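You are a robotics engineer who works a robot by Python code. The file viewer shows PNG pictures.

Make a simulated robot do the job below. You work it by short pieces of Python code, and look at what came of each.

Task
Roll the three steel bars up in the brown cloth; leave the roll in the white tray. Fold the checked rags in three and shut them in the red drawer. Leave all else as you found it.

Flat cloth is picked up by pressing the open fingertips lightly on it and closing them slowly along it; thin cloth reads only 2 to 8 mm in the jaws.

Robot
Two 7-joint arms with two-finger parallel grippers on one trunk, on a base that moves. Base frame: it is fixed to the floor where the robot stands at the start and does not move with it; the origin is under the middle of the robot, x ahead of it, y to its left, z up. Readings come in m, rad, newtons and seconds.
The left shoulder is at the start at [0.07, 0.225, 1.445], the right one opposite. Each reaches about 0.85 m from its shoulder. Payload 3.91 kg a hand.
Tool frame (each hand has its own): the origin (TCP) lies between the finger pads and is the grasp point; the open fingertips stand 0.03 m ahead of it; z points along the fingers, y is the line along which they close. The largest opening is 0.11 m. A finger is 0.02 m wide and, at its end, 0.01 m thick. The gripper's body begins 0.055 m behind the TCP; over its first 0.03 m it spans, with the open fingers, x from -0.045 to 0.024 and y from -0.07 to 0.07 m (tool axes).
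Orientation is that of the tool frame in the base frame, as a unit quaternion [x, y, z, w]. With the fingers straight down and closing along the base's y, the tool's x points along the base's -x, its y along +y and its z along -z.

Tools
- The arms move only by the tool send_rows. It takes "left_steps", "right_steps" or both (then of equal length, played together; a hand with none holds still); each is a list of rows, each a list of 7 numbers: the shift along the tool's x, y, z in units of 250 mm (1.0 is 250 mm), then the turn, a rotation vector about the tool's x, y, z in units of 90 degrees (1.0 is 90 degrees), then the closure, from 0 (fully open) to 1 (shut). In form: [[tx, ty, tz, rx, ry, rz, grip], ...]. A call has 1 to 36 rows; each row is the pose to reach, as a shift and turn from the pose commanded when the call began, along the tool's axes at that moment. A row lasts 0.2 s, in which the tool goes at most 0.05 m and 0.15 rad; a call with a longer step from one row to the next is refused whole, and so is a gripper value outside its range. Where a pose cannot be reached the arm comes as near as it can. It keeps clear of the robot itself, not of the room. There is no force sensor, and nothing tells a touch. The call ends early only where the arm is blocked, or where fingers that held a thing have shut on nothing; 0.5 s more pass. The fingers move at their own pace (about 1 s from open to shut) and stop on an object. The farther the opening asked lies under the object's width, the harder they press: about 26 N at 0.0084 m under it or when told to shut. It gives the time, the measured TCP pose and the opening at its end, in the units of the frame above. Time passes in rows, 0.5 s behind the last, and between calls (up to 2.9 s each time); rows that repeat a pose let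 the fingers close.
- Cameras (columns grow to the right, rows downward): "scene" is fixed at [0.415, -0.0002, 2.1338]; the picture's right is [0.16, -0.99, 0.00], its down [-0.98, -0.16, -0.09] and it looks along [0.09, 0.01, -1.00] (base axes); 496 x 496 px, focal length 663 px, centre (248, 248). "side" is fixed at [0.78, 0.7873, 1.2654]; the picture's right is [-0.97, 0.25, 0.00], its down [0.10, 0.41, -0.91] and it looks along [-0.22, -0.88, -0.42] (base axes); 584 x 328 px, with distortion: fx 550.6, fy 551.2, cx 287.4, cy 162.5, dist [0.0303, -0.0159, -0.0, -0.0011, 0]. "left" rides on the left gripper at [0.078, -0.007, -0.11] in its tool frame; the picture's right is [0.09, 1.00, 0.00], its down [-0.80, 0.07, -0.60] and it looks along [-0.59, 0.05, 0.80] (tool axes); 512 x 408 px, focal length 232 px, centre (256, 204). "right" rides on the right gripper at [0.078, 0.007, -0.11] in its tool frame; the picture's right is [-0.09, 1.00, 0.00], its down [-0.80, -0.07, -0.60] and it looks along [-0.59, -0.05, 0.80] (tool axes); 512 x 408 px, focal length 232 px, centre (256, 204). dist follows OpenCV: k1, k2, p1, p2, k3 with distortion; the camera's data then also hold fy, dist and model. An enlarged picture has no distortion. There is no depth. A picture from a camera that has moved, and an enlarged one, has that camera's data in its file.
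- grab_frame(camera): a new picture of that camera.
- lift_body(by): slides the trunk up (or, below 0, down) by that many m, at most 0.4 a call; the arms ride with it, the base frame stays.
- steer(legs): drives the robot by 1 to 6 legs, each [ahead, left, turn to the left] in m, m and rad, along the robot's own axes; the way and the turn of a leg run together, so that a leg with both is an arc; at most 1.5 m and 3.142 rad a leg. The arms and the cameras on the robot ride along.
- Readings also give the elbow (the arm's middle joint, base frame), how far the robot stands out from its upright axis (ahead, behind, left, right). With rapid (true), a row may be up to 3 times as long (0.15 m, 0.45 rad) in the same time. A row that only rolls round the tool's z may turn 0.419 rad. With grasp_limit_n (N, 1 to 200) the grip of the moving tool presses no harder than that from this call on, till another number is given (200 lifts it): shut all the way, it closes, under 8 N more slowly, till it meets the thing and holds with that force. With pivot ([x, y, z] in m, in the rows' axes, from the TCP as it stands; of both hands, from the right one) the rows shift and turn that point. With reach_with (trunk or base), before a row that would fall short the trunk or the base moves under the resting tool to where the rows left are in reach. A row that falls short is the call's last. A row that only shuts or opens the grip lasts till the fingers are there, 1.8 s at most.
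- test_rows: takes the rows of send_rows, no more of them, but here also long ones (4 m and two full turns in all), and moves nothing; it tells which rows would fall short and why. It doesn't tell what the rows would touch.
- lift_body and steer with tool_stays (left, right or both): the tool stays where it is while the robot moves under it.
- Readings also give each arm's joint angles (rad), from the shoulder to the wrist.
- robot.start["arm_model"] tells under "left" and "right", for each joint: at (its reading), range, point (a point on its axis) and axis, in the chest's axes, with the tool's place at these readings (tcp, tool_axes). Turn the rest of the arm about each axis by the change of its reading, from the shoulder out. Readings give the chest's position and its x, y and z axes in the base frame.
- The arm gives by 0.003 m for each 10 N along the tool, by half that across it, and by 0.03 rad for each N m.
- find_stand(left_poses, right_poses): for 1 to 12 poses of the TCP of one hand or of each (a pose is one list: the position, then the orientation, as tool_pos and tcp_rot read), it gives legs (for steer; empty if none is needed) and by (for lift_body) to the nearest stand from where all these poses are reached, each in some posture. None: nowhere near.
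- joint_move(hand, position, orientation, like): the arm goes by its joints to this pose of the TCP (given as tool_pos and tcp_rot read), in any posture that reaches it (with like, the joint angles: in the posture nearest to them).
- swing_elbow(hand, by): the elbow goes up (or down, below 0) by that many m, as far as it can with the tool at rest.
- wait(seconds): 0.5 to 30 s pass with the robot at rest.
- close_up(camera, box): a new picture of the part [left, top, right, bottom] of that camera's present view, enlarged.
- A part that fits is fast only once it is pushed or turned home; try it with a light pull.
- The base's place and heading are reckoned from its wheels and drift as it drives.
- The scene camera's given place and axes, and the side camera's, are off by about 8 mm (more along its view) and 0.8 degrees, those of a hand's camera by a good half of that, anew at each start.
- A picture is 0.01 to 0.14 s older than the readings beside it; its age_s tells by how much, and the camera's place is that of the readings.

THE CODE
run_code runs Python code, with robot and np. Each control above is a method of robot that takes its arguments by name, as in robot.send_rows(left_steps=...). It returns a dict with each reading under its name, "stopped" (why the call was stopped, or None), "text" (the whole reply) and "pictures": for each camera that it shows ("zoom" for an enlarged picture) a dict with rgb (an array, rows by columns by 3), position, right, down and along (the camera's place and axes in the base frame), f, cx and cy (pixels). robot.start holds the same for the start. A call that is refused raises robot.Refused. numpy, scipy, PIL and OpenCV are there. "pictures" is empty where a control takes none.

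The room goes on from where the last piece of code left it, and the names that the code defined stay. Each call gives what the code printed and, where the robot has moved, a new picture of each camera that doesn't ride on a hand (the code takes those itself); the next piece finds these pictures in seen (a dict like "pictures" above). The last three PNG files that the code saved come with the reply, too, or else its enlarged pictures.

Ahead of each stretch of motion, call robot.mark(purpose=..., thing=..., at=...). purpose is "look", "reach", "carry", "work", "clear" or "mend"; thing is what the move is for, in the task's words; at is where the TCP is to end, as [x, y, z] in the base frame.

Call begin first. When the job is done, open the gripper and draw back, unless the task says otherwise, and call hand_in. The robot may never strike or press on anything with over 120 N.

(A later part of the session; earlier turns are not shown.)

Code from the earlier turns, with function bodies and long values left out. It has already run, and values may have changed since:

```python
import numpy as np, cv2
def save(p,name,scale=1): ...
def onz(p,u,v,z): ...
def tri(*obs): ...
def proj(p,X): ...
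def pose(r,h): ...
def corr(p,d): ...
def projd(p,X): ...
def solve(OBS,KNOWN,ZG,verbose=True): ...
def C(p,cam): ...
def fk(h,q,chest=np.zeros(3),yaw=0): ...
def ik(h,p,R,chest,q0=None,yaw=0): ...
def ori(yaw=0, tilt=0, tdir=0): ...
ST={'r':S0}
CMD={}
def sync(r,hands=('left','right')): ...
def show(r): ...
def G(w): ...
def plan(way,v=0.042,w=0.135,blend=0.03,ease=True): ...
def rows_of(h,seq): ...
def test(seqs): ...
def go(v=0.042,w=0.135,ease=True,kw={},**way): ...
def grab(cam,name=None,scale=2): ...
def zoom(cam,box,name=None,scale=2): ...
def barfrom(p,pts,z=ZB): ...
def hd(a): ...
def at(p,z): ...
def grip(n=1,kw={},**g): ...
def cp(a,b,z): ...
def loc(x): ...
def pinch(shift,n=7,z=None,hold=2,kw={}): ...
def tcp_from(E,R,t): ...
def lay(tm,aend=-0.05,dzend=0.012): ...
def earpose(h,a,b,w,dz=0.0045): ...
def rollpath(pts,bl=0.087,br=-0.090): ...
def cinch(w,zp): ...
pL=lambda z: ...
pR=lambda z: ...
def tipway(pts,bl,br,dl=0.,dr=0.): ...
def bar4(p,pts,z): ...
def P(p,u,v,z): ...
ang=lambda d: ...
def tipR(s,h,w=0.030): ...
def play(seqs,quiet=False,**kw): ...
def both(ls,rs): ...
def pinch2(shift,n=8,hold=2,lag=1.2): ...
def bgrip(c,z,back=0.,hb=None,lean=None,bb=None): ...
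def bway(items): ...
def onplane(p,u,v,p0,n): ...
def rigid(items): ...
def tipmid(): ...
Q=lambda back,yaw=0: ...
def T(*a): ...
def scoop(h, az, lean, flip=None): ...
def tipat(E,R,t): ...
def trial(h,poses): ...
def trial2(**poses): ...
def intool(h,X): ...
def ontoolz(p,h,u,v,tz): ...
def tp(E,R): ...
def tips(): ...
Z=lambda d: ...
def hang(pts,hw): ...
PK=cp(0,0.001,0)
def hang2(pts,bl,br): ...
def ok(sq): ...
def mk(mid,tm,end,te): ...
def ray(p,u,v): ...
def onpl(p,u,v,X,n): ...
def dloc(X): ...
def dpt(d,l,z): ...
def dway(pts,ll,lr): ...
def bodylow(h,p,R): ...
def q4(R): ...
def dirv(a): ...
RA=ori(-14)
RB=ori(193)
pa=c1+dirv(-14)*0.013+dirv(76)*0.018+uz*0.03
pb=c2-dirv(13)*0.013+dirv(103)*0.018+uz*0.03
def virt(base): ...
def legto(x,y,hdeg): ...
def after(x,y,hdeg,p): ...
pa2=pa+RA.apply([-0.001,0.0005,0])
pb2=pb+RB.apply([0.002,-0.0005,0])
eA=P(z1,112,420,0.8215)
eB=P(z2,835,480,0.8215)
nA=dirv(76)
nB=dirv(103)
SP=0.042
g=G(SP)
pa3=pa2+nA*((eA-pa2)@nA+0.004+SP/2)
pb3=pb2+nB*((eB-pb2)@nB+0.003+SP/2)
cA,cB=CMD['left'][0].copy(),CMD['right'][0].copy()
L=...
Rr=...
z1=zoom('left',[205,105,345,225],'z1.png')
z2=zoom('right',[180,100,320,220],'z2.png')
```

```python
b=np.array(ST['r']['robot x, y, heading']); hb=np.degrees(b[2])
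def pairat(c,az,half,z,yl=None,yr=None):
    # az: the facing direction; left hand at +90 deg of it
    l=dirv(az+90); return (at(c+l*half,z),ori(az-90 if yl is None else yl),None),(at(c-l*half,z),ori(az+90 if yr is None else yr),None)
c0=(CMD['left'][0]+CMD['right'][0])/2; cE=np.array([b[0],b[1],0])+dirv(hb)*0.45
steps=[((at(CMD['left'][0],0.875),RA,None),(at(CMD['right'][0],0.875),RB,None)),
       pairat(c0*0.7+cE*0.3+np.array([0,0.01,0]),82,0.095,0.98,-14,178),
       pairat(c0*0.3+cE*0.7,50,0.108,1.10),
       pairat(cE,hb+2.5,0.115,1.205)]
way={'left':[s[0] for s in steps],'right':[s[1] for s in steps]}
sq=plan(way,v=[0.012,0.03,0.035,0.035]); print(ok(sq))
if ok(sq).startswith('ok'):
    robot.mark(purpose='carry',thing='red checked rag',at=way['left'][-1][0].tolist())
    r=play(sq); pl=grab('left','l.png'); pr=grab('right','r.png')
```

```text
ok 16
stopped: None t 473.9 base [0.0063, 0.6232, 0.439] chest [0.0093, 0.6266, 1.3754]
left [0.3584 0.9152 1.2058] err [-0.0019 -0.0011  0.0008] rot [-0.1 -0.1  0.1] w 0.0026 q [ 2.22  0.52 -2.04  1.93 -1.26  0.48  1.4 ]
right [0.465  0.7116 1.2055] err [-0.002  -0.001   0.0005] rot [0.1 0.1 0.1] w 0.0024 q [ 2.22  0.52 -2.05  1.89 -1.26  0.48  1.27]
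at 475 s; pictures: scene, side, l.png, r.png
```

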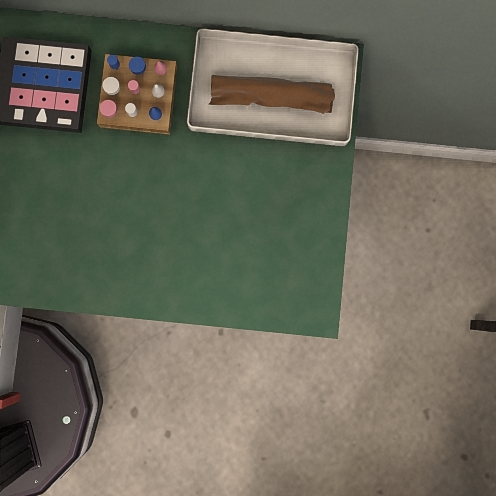

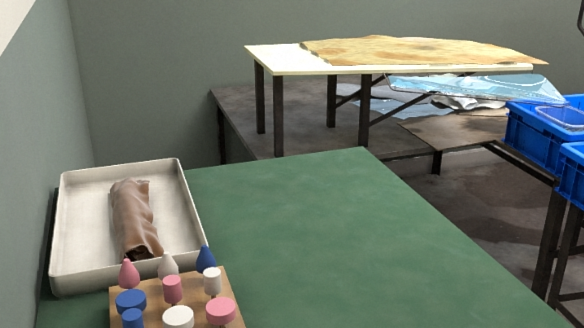

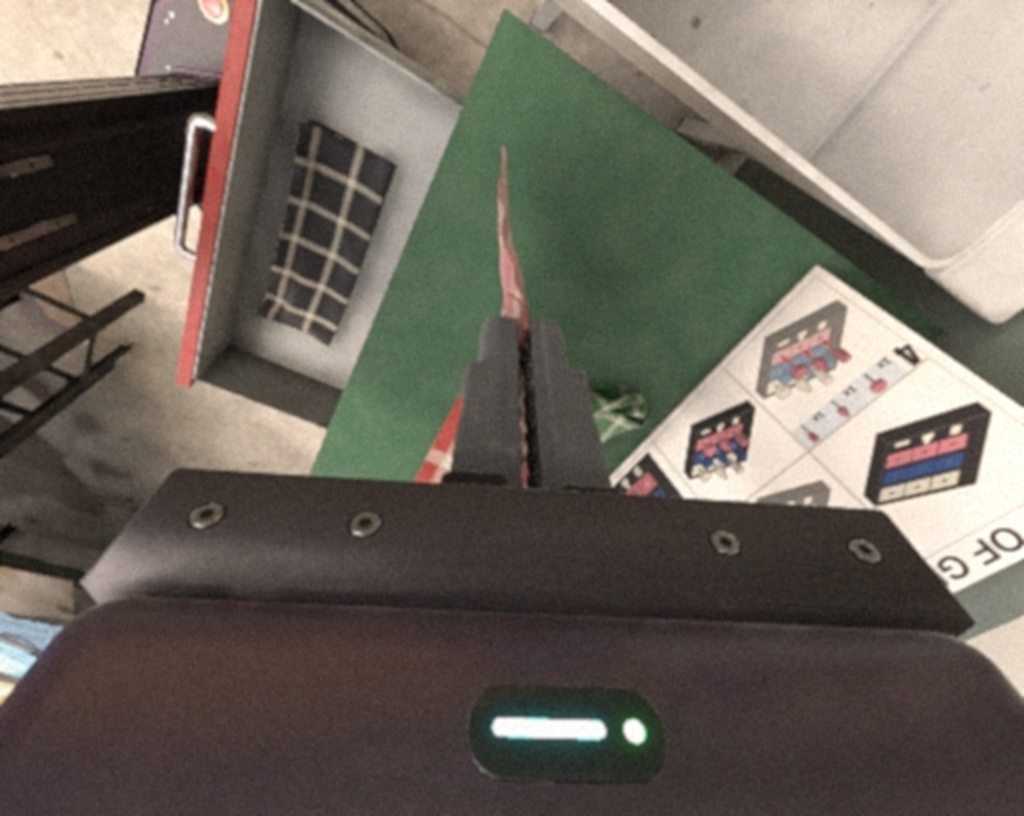

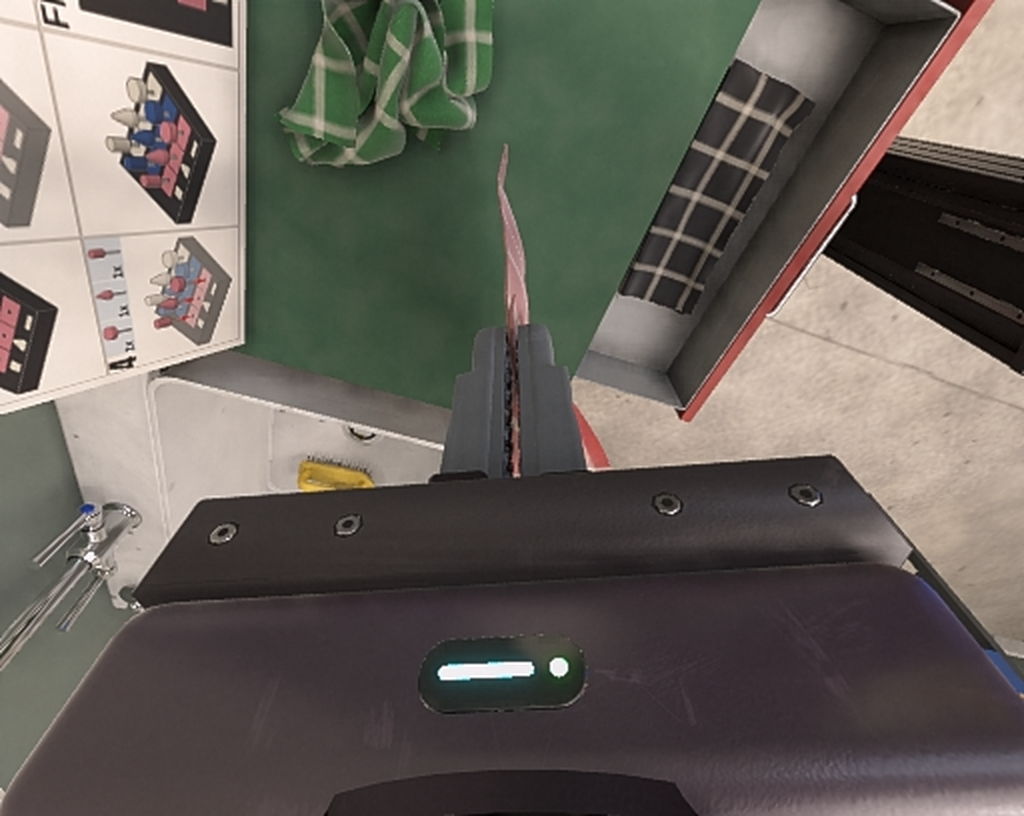

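```python
prG3=pr
leg=legto(0.046,0.227,0); print(leg)
robot.mark(purpose='carry',thing='red checked rag',at=after(0.046,0.227,0,CMD['left'][0]).tolist())
r=robot.steer(legs=[leg]); sync(r); print(r['stopped'],r['robot x, y, heading'],CMD['left'][0],CMD['right'][0],r['clock'],r['left_gripper_width'],r['right_gripper_width'])
pl=grab('left','l.png'); pr=grab('right','r.png'); pd=grab('side','d.png'); ps=grab('scene')
```

```text
[-0.04790554268561034, -0.39853061266904755, -0.439]
None [0.0438, 0.2101, -0.001] [0.4892 0.3226 1.2054] [0.4997 0.0929 1.2055] 478.4 0.0026 0.0026
at 480 s; pictures: scene, side, l.png, r.png, d.png
```

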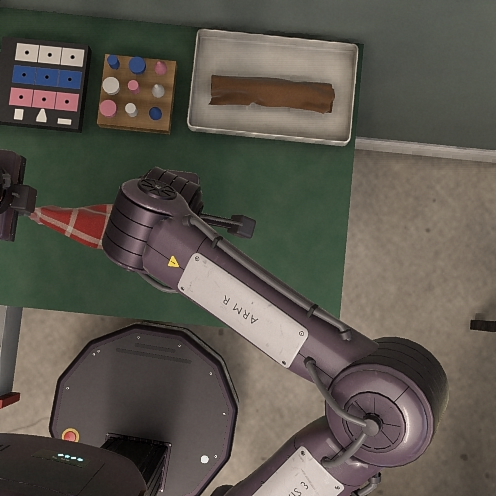

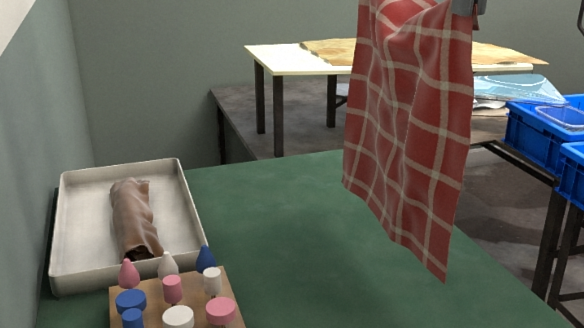

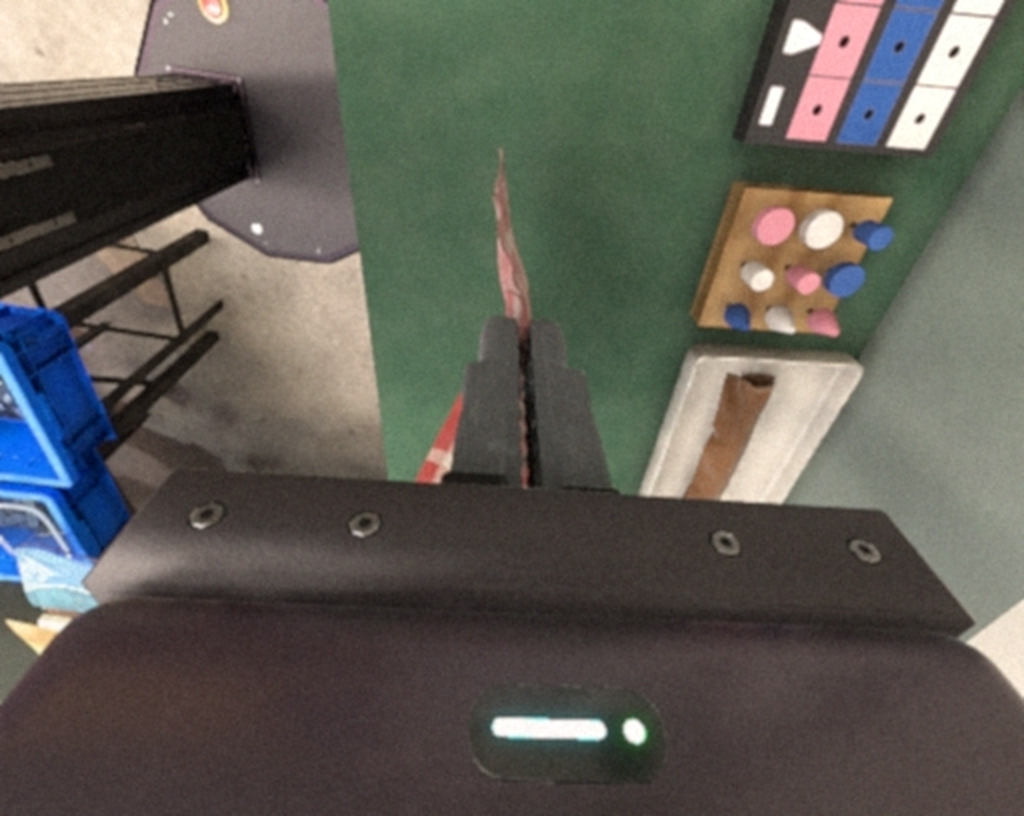

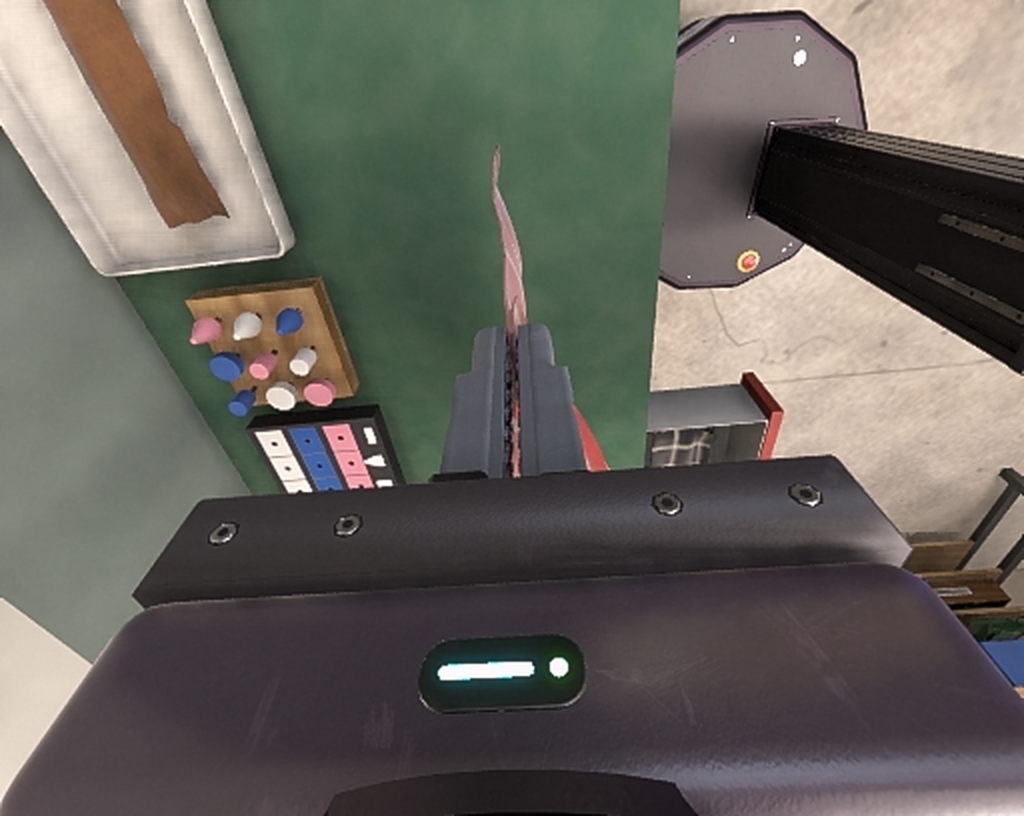

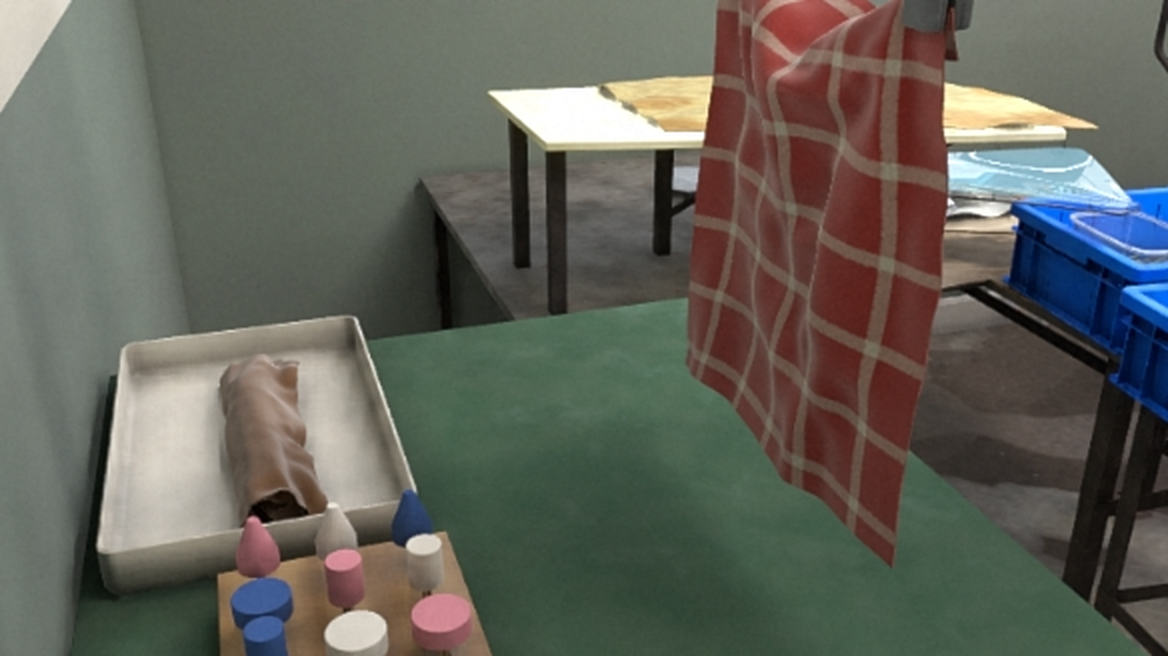

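```python
BL,res=T((pd,893,567),(pl,501,149)); BR,res2=T((pd,690,374),(pr,497,146)); print(BL,res,BR,res2,np.linalg.norm(BL-BR))
print('pink L',P(pl,775,225,0.877),'R',P(pr,319,392,0.877),' fixed cams: (0.7318,0.3056)')
print('white L',P(pl,762,276,0.892),'R',P(pr,301,362,0.892),' fixed: (0.7338,0.2597)')
print('edge',P(pl,331,0,0.82),P(pl,386,478,0.82),P(pr,680,0,0.82),P(pr,645,465,0.82))
z1=zoom('side',[340,0,500,110],'z1.png'); z2=zoom('scene',[0,170,140,280],'z2.png')
```

```text
[0.4781 0.3355 0.8803] [0.004, 0.004] [0.5091 0.0708 0.8758] [0.0016, 0.0016] 0.2665470690140862
pink L [0.725 0.311 0.877] R [0.7295 0.3082 0.877 ]  fixed cams: (0.7318,0.3056)
white L [0.7259 0.2694 0.892 ] R [0.7294 0.2593 0.892 ]  fixed: (0.7338,0.2597)
edge [0.3285 0.415  0.82  ] [ 0.3576 -0.1192  0.82  ] [ 0.3587 -0.0194  0.82  ] [0.3214 0.496  0.82  ]
at 480 s; pictures: z1.png, z2.png
```

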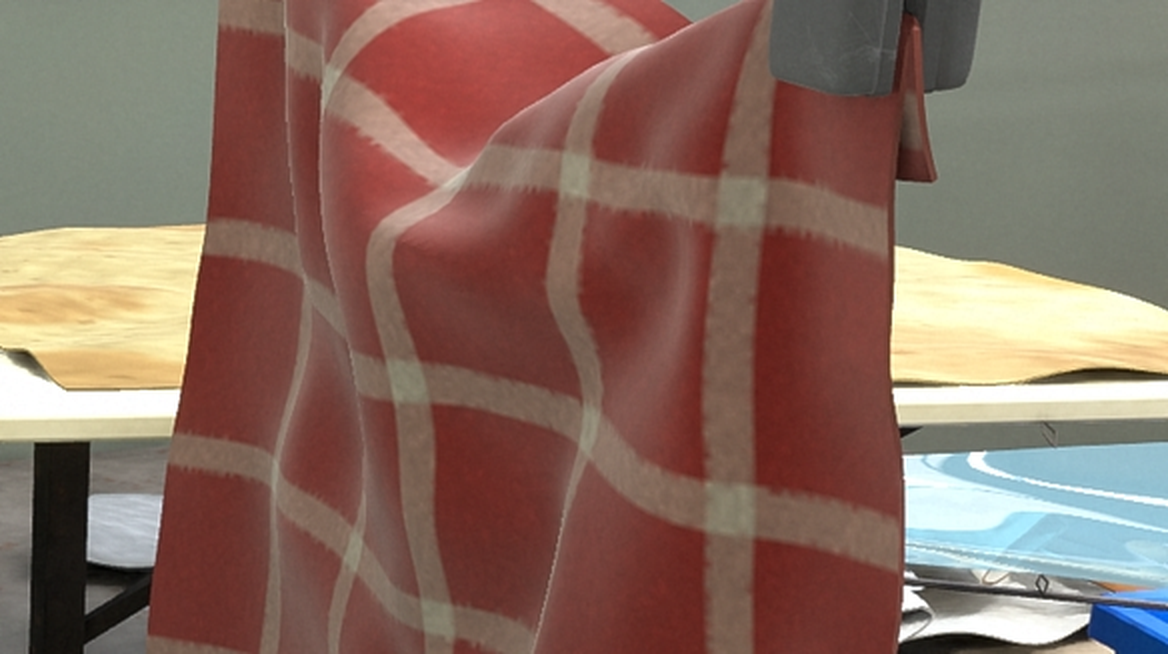

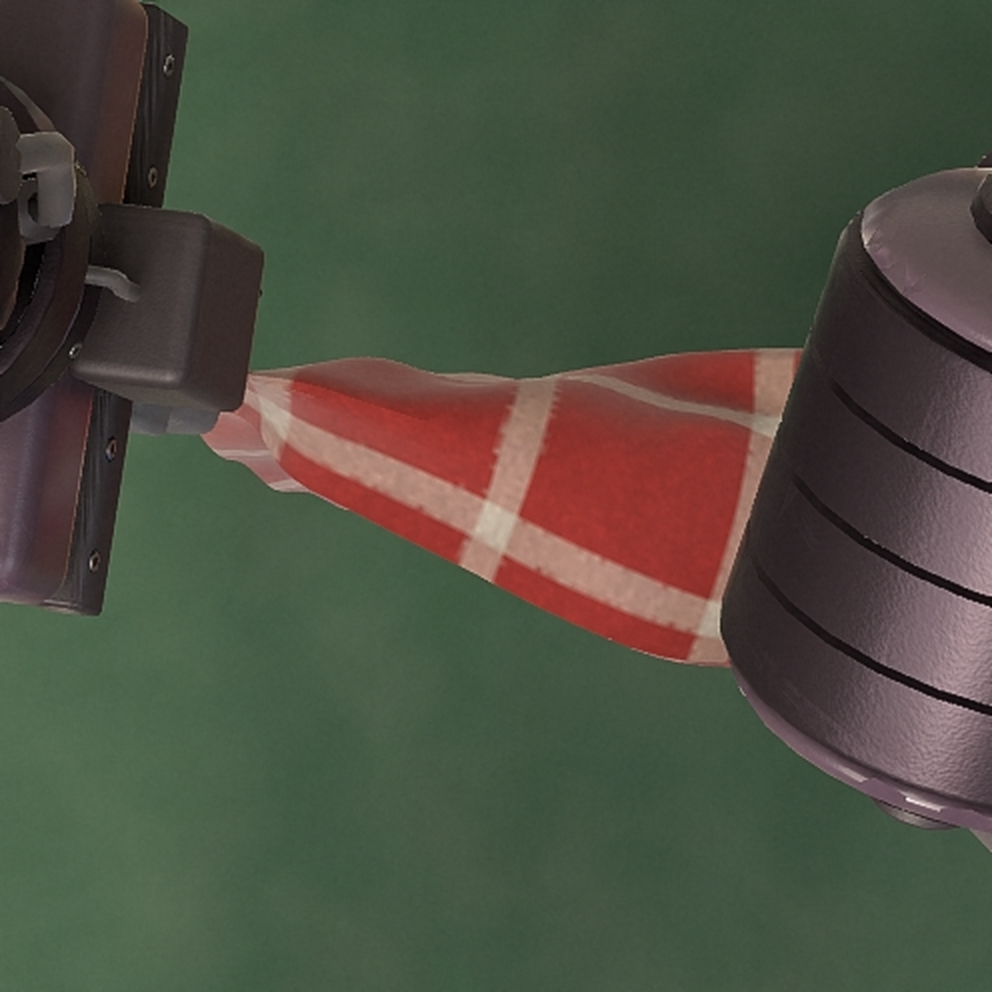

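```python
PK=np.array([0.506,0.210,0.0]) if len(PK)==3 and PK[2]==0 else print('PK?',PK)
print(PK,cp(0.14,0,0.821))
way=hang([(0.09,0.335,0),(0.140,0.310,0),(0.125,0.284,0),(0.02,0.183,-10),(-0.09,0.080,-18),(-0.137,0.040,-20)],0.122)
sq=plan(way,v=[0.035,0.025,0.018,0.032,0.032,0.025]); print(ok(sq))
if ok(sq).startswith('ok'):
    robot.mark(purpose='work',thing='spread the red checked rag flat',at=way['left'][-1][0].tolist())
    r=play(sq); z=zoom('scene',[40,110,230,300],'z.png'); z2=zoom('side',[220,150,520,328],'z2.png')
```

```text
[0.506 0.21  0.   ] [0.6459 0.2161 0.821 ]
ok 21
stopped: None t 485.5 base [0.0438, 0.2102, 0.001] chest [0.0497, 0.2101, 1.3751]
left [0.3543 0.3277 0.8891] err [ 0.0007  0.0022 -0.0001] rot [-0.   0.2  0. ] w 0.0026 q [ 1.27  0.53 -2.22  2.05 -0.87 -0.92  1.41]
right [0.365  0.0842 0.8899] err [0.0008 0.0025 0.0007] rot [ 0.2 -0.1 -0.2] w 0.0024 q [ 1.26  0.64 -2.21  2.07 -0.73 -0.92  1.14]
at 486 s; pictures: scene, side, z.png, z2.png
```

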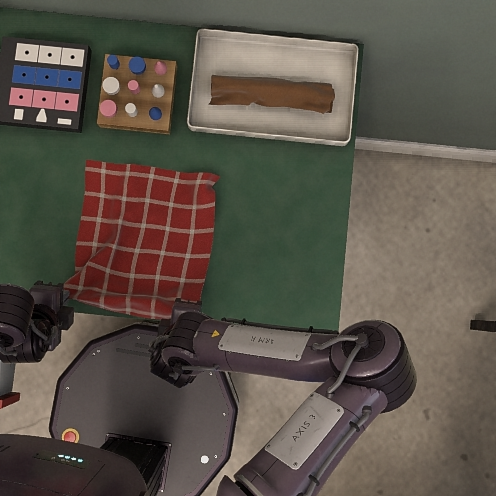

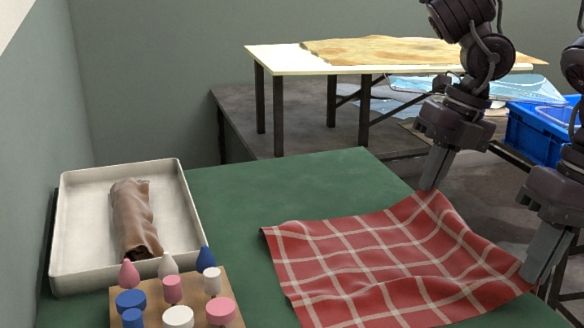

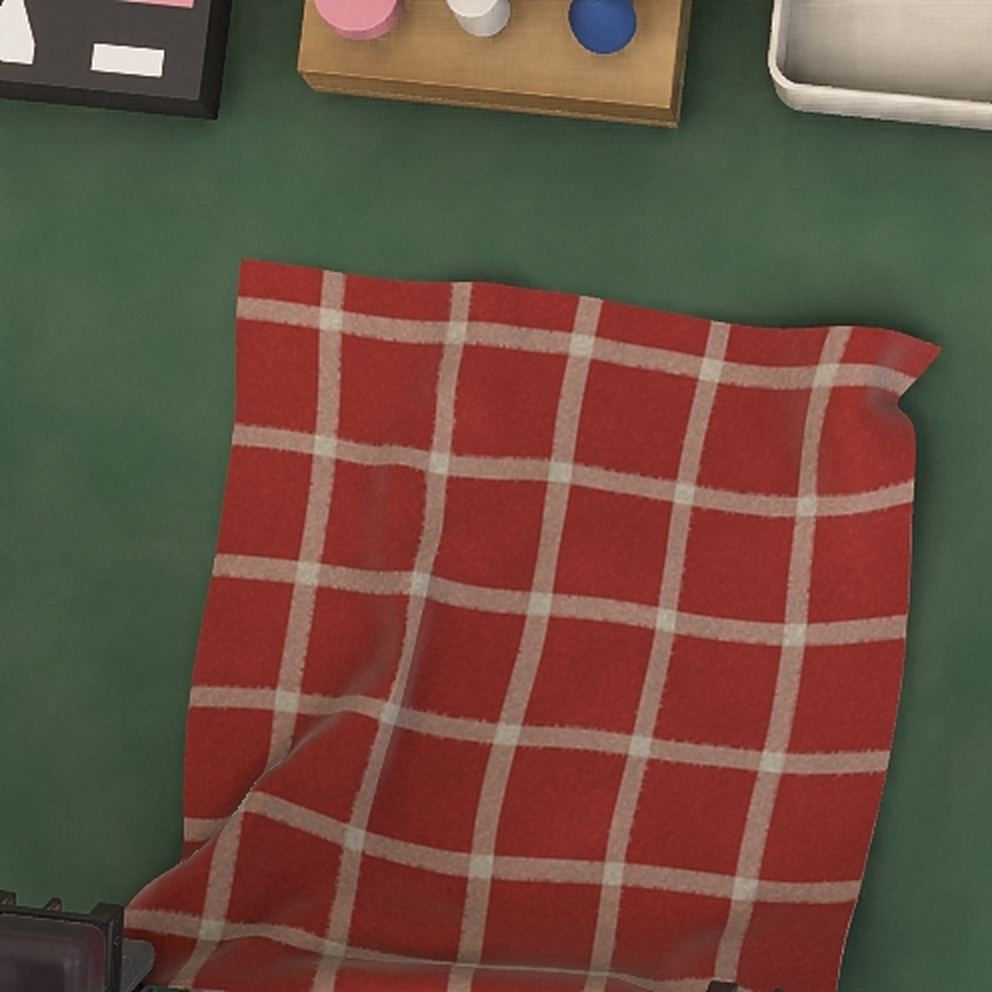

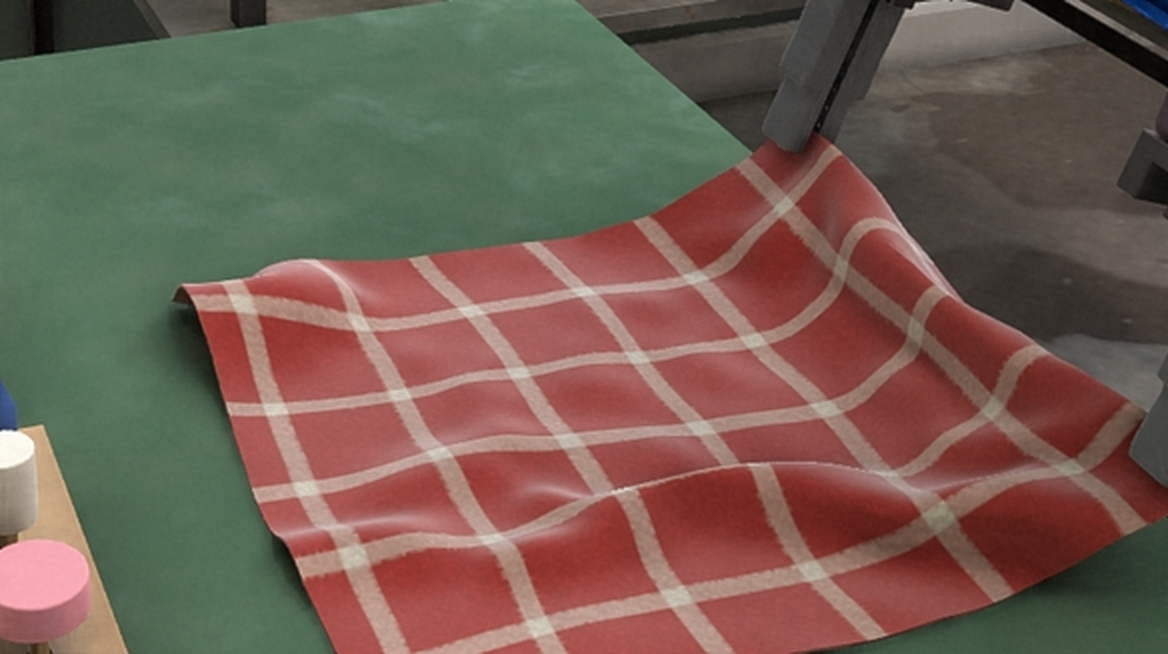

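```python
for n,(u,v),zz in (('FL',(242,260),0.822),('Fm',(590,297),0.822),('FR',(942,349),0.826),('L1',(237,308),0.822),('L2',(233,436),0.822),('L3',(214,565),0.822),('L4',(191,697),0.822),('L5',(184,831),0.822),('R2',(913,492),0.824),('R3',(905,626),0.822),('R4',(888,761),0.822),('R5',(860,891),0.824),('m2',(560,471),0.822),('m3',(539,603),0.822),('m4',(507,734),0.822),('m5',(481,866),0.822)):
    print(n,loc(P(z,u,v,zz)).round(4))
print({h:loc(x) for h,x in tips().items()})
pl=grab('left','l.png'); pr=grab('right','r.png')
```

```text
FL [0.1349 0.1268 0.822 ]
Fm [ 0.1368 -0.0057  0.822 ]
FR [ 0.1324 -0.1408  0.826 ]
L1 [0.1165 0.1261 0.822 ]
L2 [0.0678 0.1209 0.822 ]
L3 [0.0184 0.1212 0.822 ]
L4 [-0.032   0.1229  0.822 ]
L5 [-0.0821  0.1185  0.822 ]
R2 [ 0.0773 -0.1365  0.824 ]
R3 [ 0.0267 -0.1396  0.822 ]
R4 [-0.0246 -0.1395  0.822 ]
R5 [-0.0743 -0.1353  0.824 ]
m2 [ 0.0695 -0.0032  0.822 ]
m3 [ 0.0188 -0.0019  0.822 ]
m4 [-0.0316  0.0036  0.822 ]
m5 [-0.0819  0.0067  0.822 ]
{'left': array([-0.137,  0.122,  0.861]), 'right': array([-0.137, -0.122,  0.861])}
at 486 s; pictures: l.png, r.png
```

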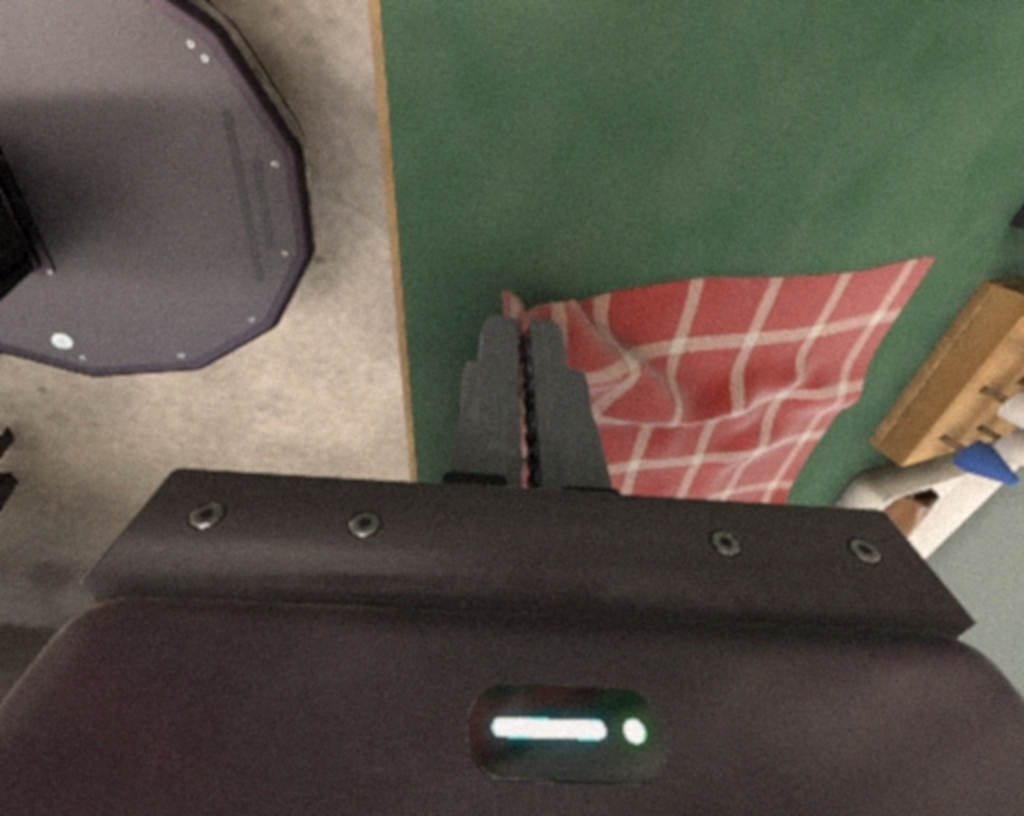

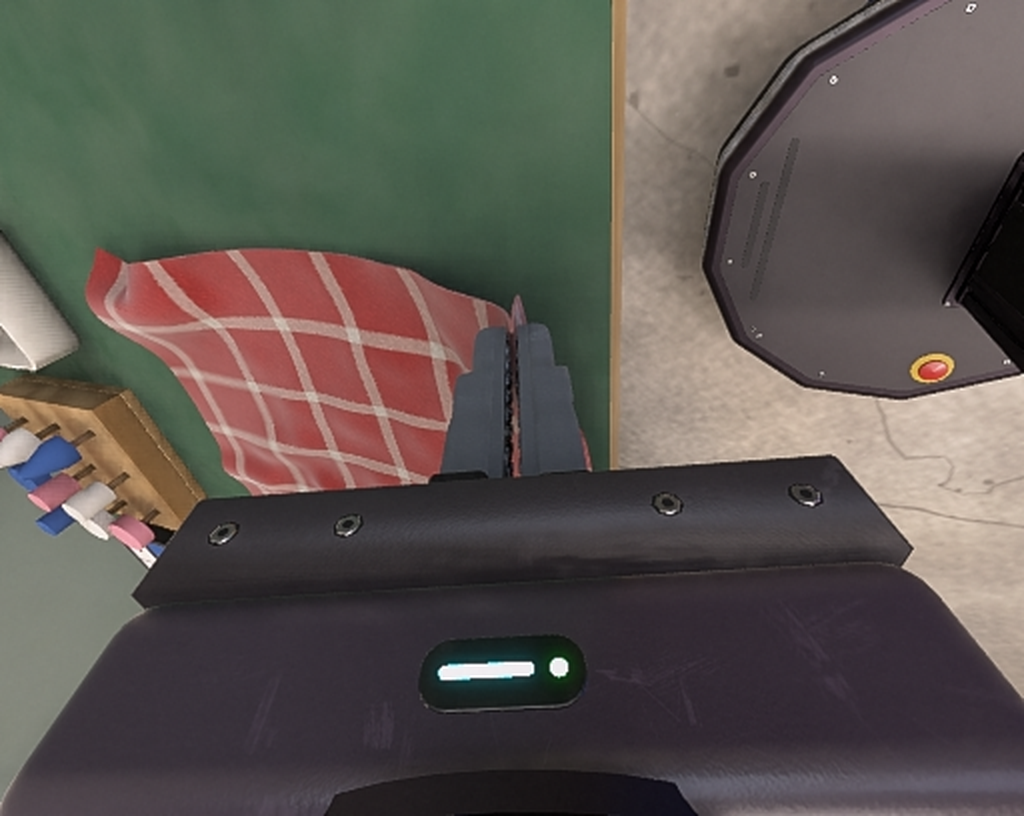

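```python
way=hang2([((-0.119,-0.113),0.056,-10,None),((-0.084,-0.077),0.061,0,None),((-0.049,-0.041),0.046,12,None),((-0.025,-0.017),0.019,22,None)],0.116,-0.130)
sq=plan(way,v=[0.016,0.02,0.02,0.016]); print(ok(sq))
if ok(sq).startswith('ok'):
    robot.mark(purpose='work',thing='fold the red checked rag in three',at=way['left'][-1][0].tolist())
    r=play(sq); z=zoom('scene',[50,120,230,290],'z.png'); z1=zoom('left',[150,80,350,240],'z1.png'); z2=zoom('right',[160,80,360,240],'z2.png')
```

```text
ok 11
stopped: None t 488.8 base [0.0438, 0.2102, 0.001] chest [0.0518, 0.2104, 1.3744]
left [0.489  0.3268 0.8675] err [ 0.0018  0.0015 -0.0003] rot [ 0.2 -0.3  0.1] w 0.0026 q [ 1.29  0.2  -2.07  1.02 -1.19  0.33  0.9 ]
right [0.5063 0.0816 0.8678] err [ 0.0004  0.0017 -0.    ] rot [-0.2 -0.2 -0.2] w 0.0024 q [ 1.27  0.18 -2.05  0.9  -1.25  0.33  0.73]
at 489 s; pictures: scene, side, z.png, z1.png, z2.png
```

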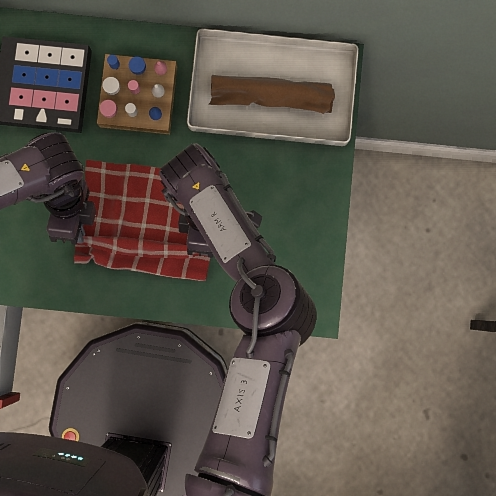

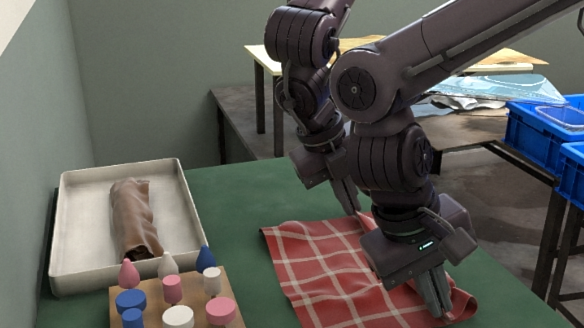

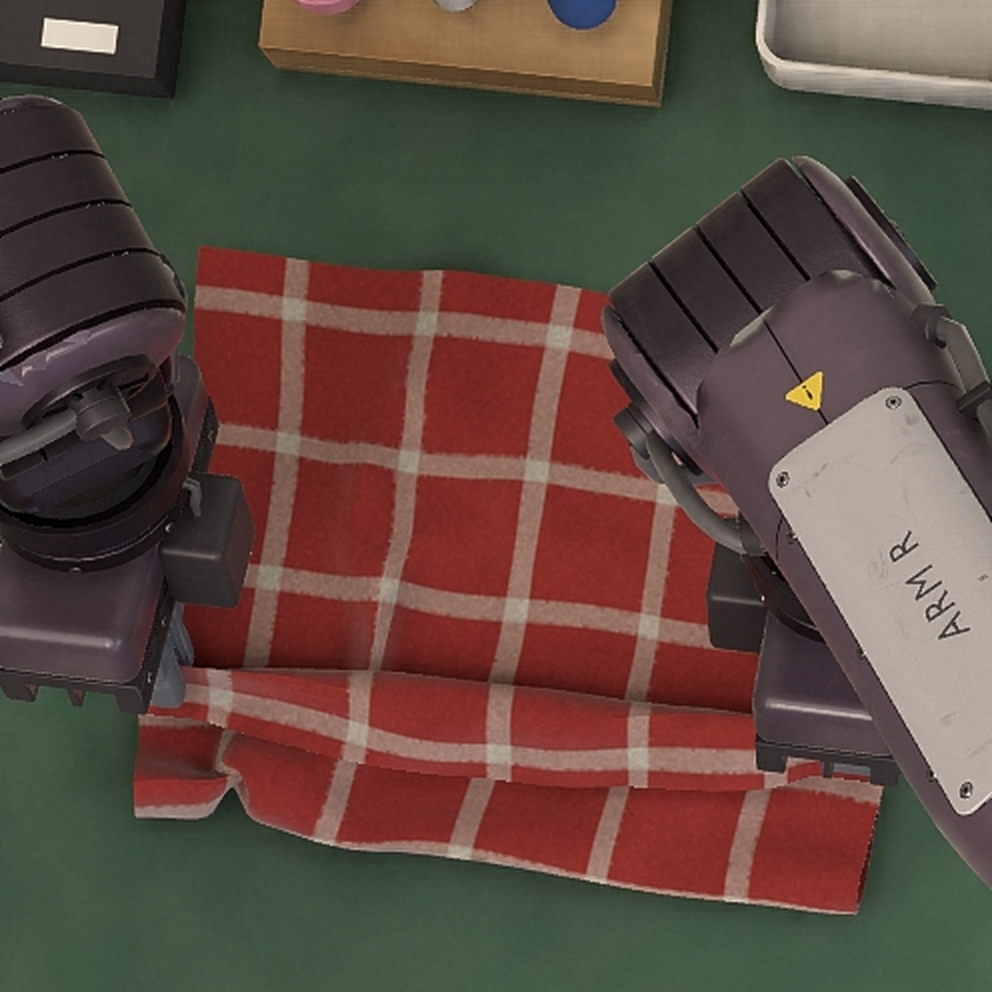

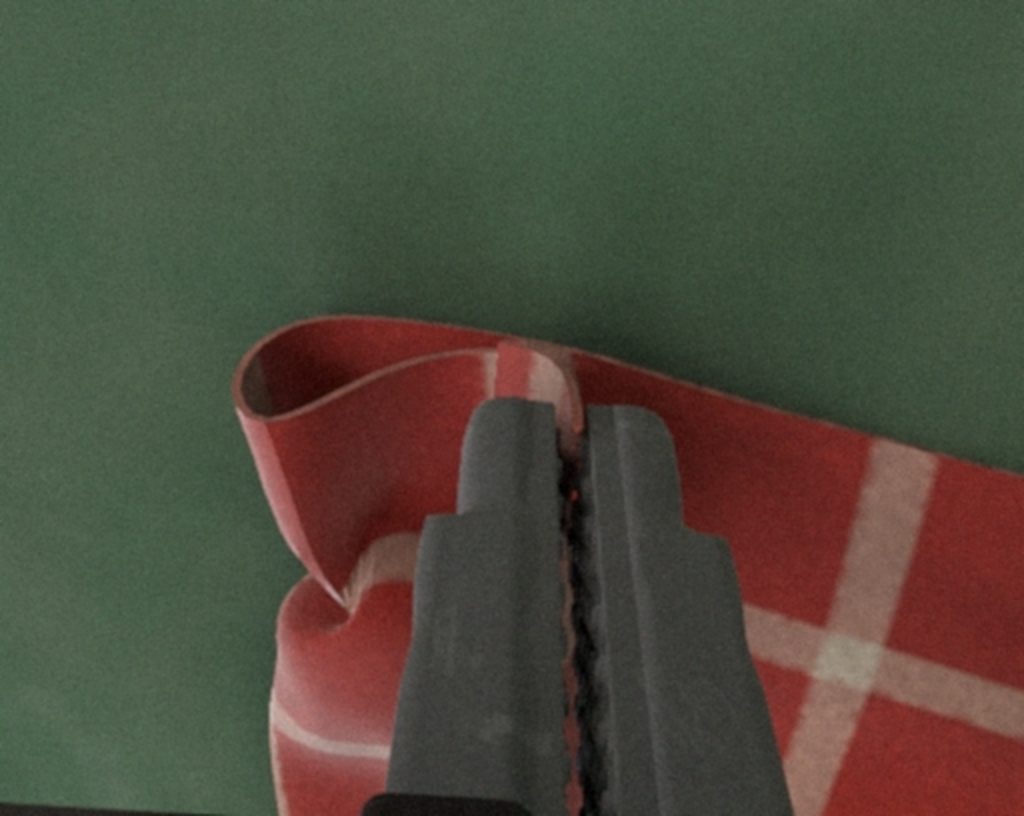

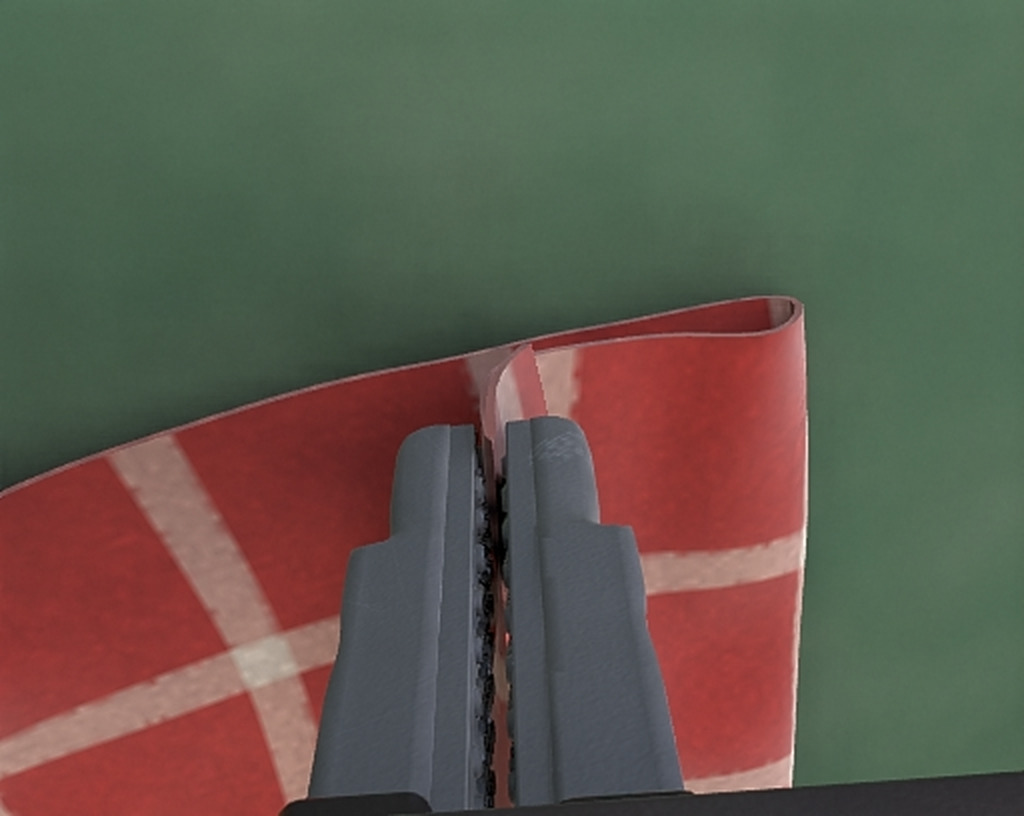

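```python
for ti in (35,42,48,55):
    way=hang2([((-0.022,-0.014),0.020,ti,None),((0.0,0.008),0.024,ti,None),((0.03,0.038),0.03,ti-8,None)],0.116,-0.130)
    print(ti,ok(plan(way,v=0.015)))
for u,v in ((136,817),(330,843),(600,883),(857,912)): print(loc(P(z,u,v,0.826)))
z3=zoom('side',[330,190,500,328],'z3.png')
```

```text
35 left hand would fall short: row 3, 4, 5, 6, 7 (row 3: joint 3 at its end (1 is at the shoulder); short by 0.004 m and 0.017 rad; another posture of the arm reaches the la
42 left hand would fall short: row 3, 4, 5, 6, 7, 8 (row 3: joint 3 at its end (1 is at the shoulder); short by 0.003 m and 0.07 rad; another posture of the arm reaches the 
48 left hand would fall short: row 3, 4, 5, 6, 7, 8, 9 (row 3: joint 3 at its end (1 is at the shoulder); short by 0.002 m and 0.052 rad; the last pose is in reach with the 
55 left hand would fall short: row 3, 4, 5, 6, 7, 8, 9, 10 (row 3: joint 3 at its end (1 is at the shoulder); short by 0.002 m and 0.052 rad; no clear posture reaches the la
[-0.0709  0.1202  0.826 ]
[-0.0719  0.051   0.826 ]
[-0.0745 -0.0455  0.826 ]
[-0.0739 -0.1369  0.826 ]
at 489 s; pictures: scene, side, z3.png
```

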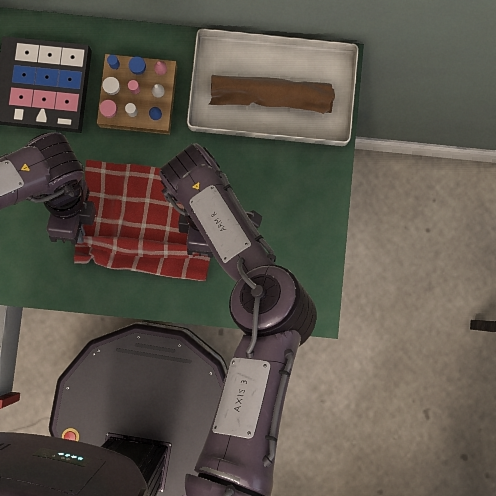

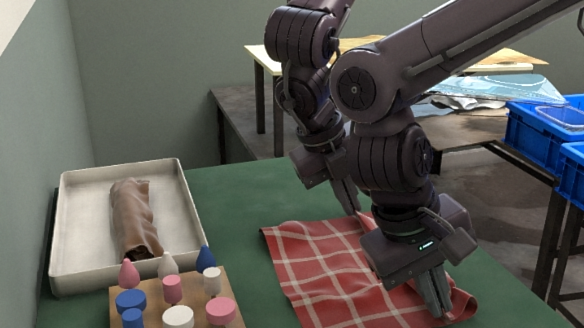

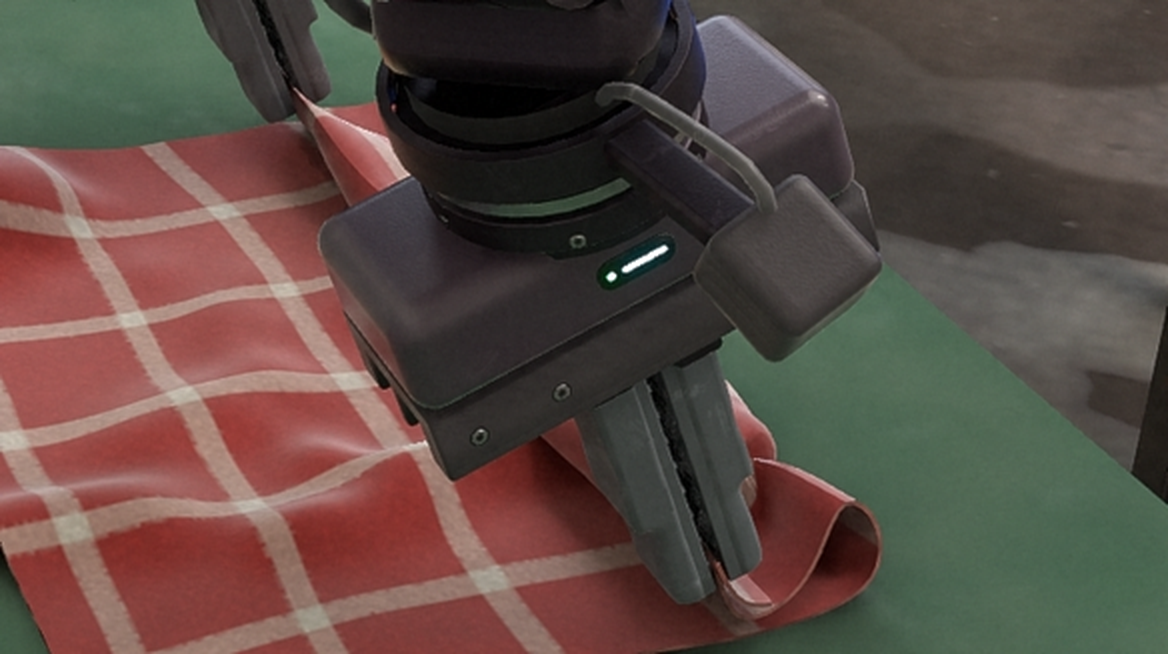

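```python
way=hang2([((-0.034,-0.026),0.027,25,None),((-0.038,-0.030),0.021,26,None),((-0.037,-0.029),0.022,26,G(0.02)),((-0.036,-0.028),0.024,20,G(0.05))],0.116,-0.130)
sq=plan(way,v=[0.008,0.005,0.0008,0.0015]); print(ok(sq))
if ok(sq).startswith('ok'):
    robot.mark(purpose='clear',thing='first flap of the red checked rag',at=way['left'][-1][0].tolist())
    r=play(sq); z=zoom('scene',[50,120,230,290],'z.png'); z1=zoom('left',[150,80,350,240],'z1.png'); z2=zoom('right',[160,80,360,240],'z2.png')
```

```text
ok 9
stopped: None t 491.5 base [0.0438, 0.2102, 0.001] chest [0.0517, 0.2104, 1.3744]
left [0.4766 0.3266 0.8727] err [ 0.0014  0.0018 -0.0005] rot [ 0.2 -0.   0.1] w 0.0498 q [ 1.3   0.27 -2.04  1.15 -1.18  0.25  0.96]
right [0.495  0.0811 0.8731] err [ 0.0011  0.0018 -0.0001] rot [-0.3 -0.1 -0.2] w 0.0496 q [ 1.28  0.25 -2.01  1.05 -1.24  0.25  0.79]
at 491 s; pictures: scene, side, z.png, z1.png, z2.png
```

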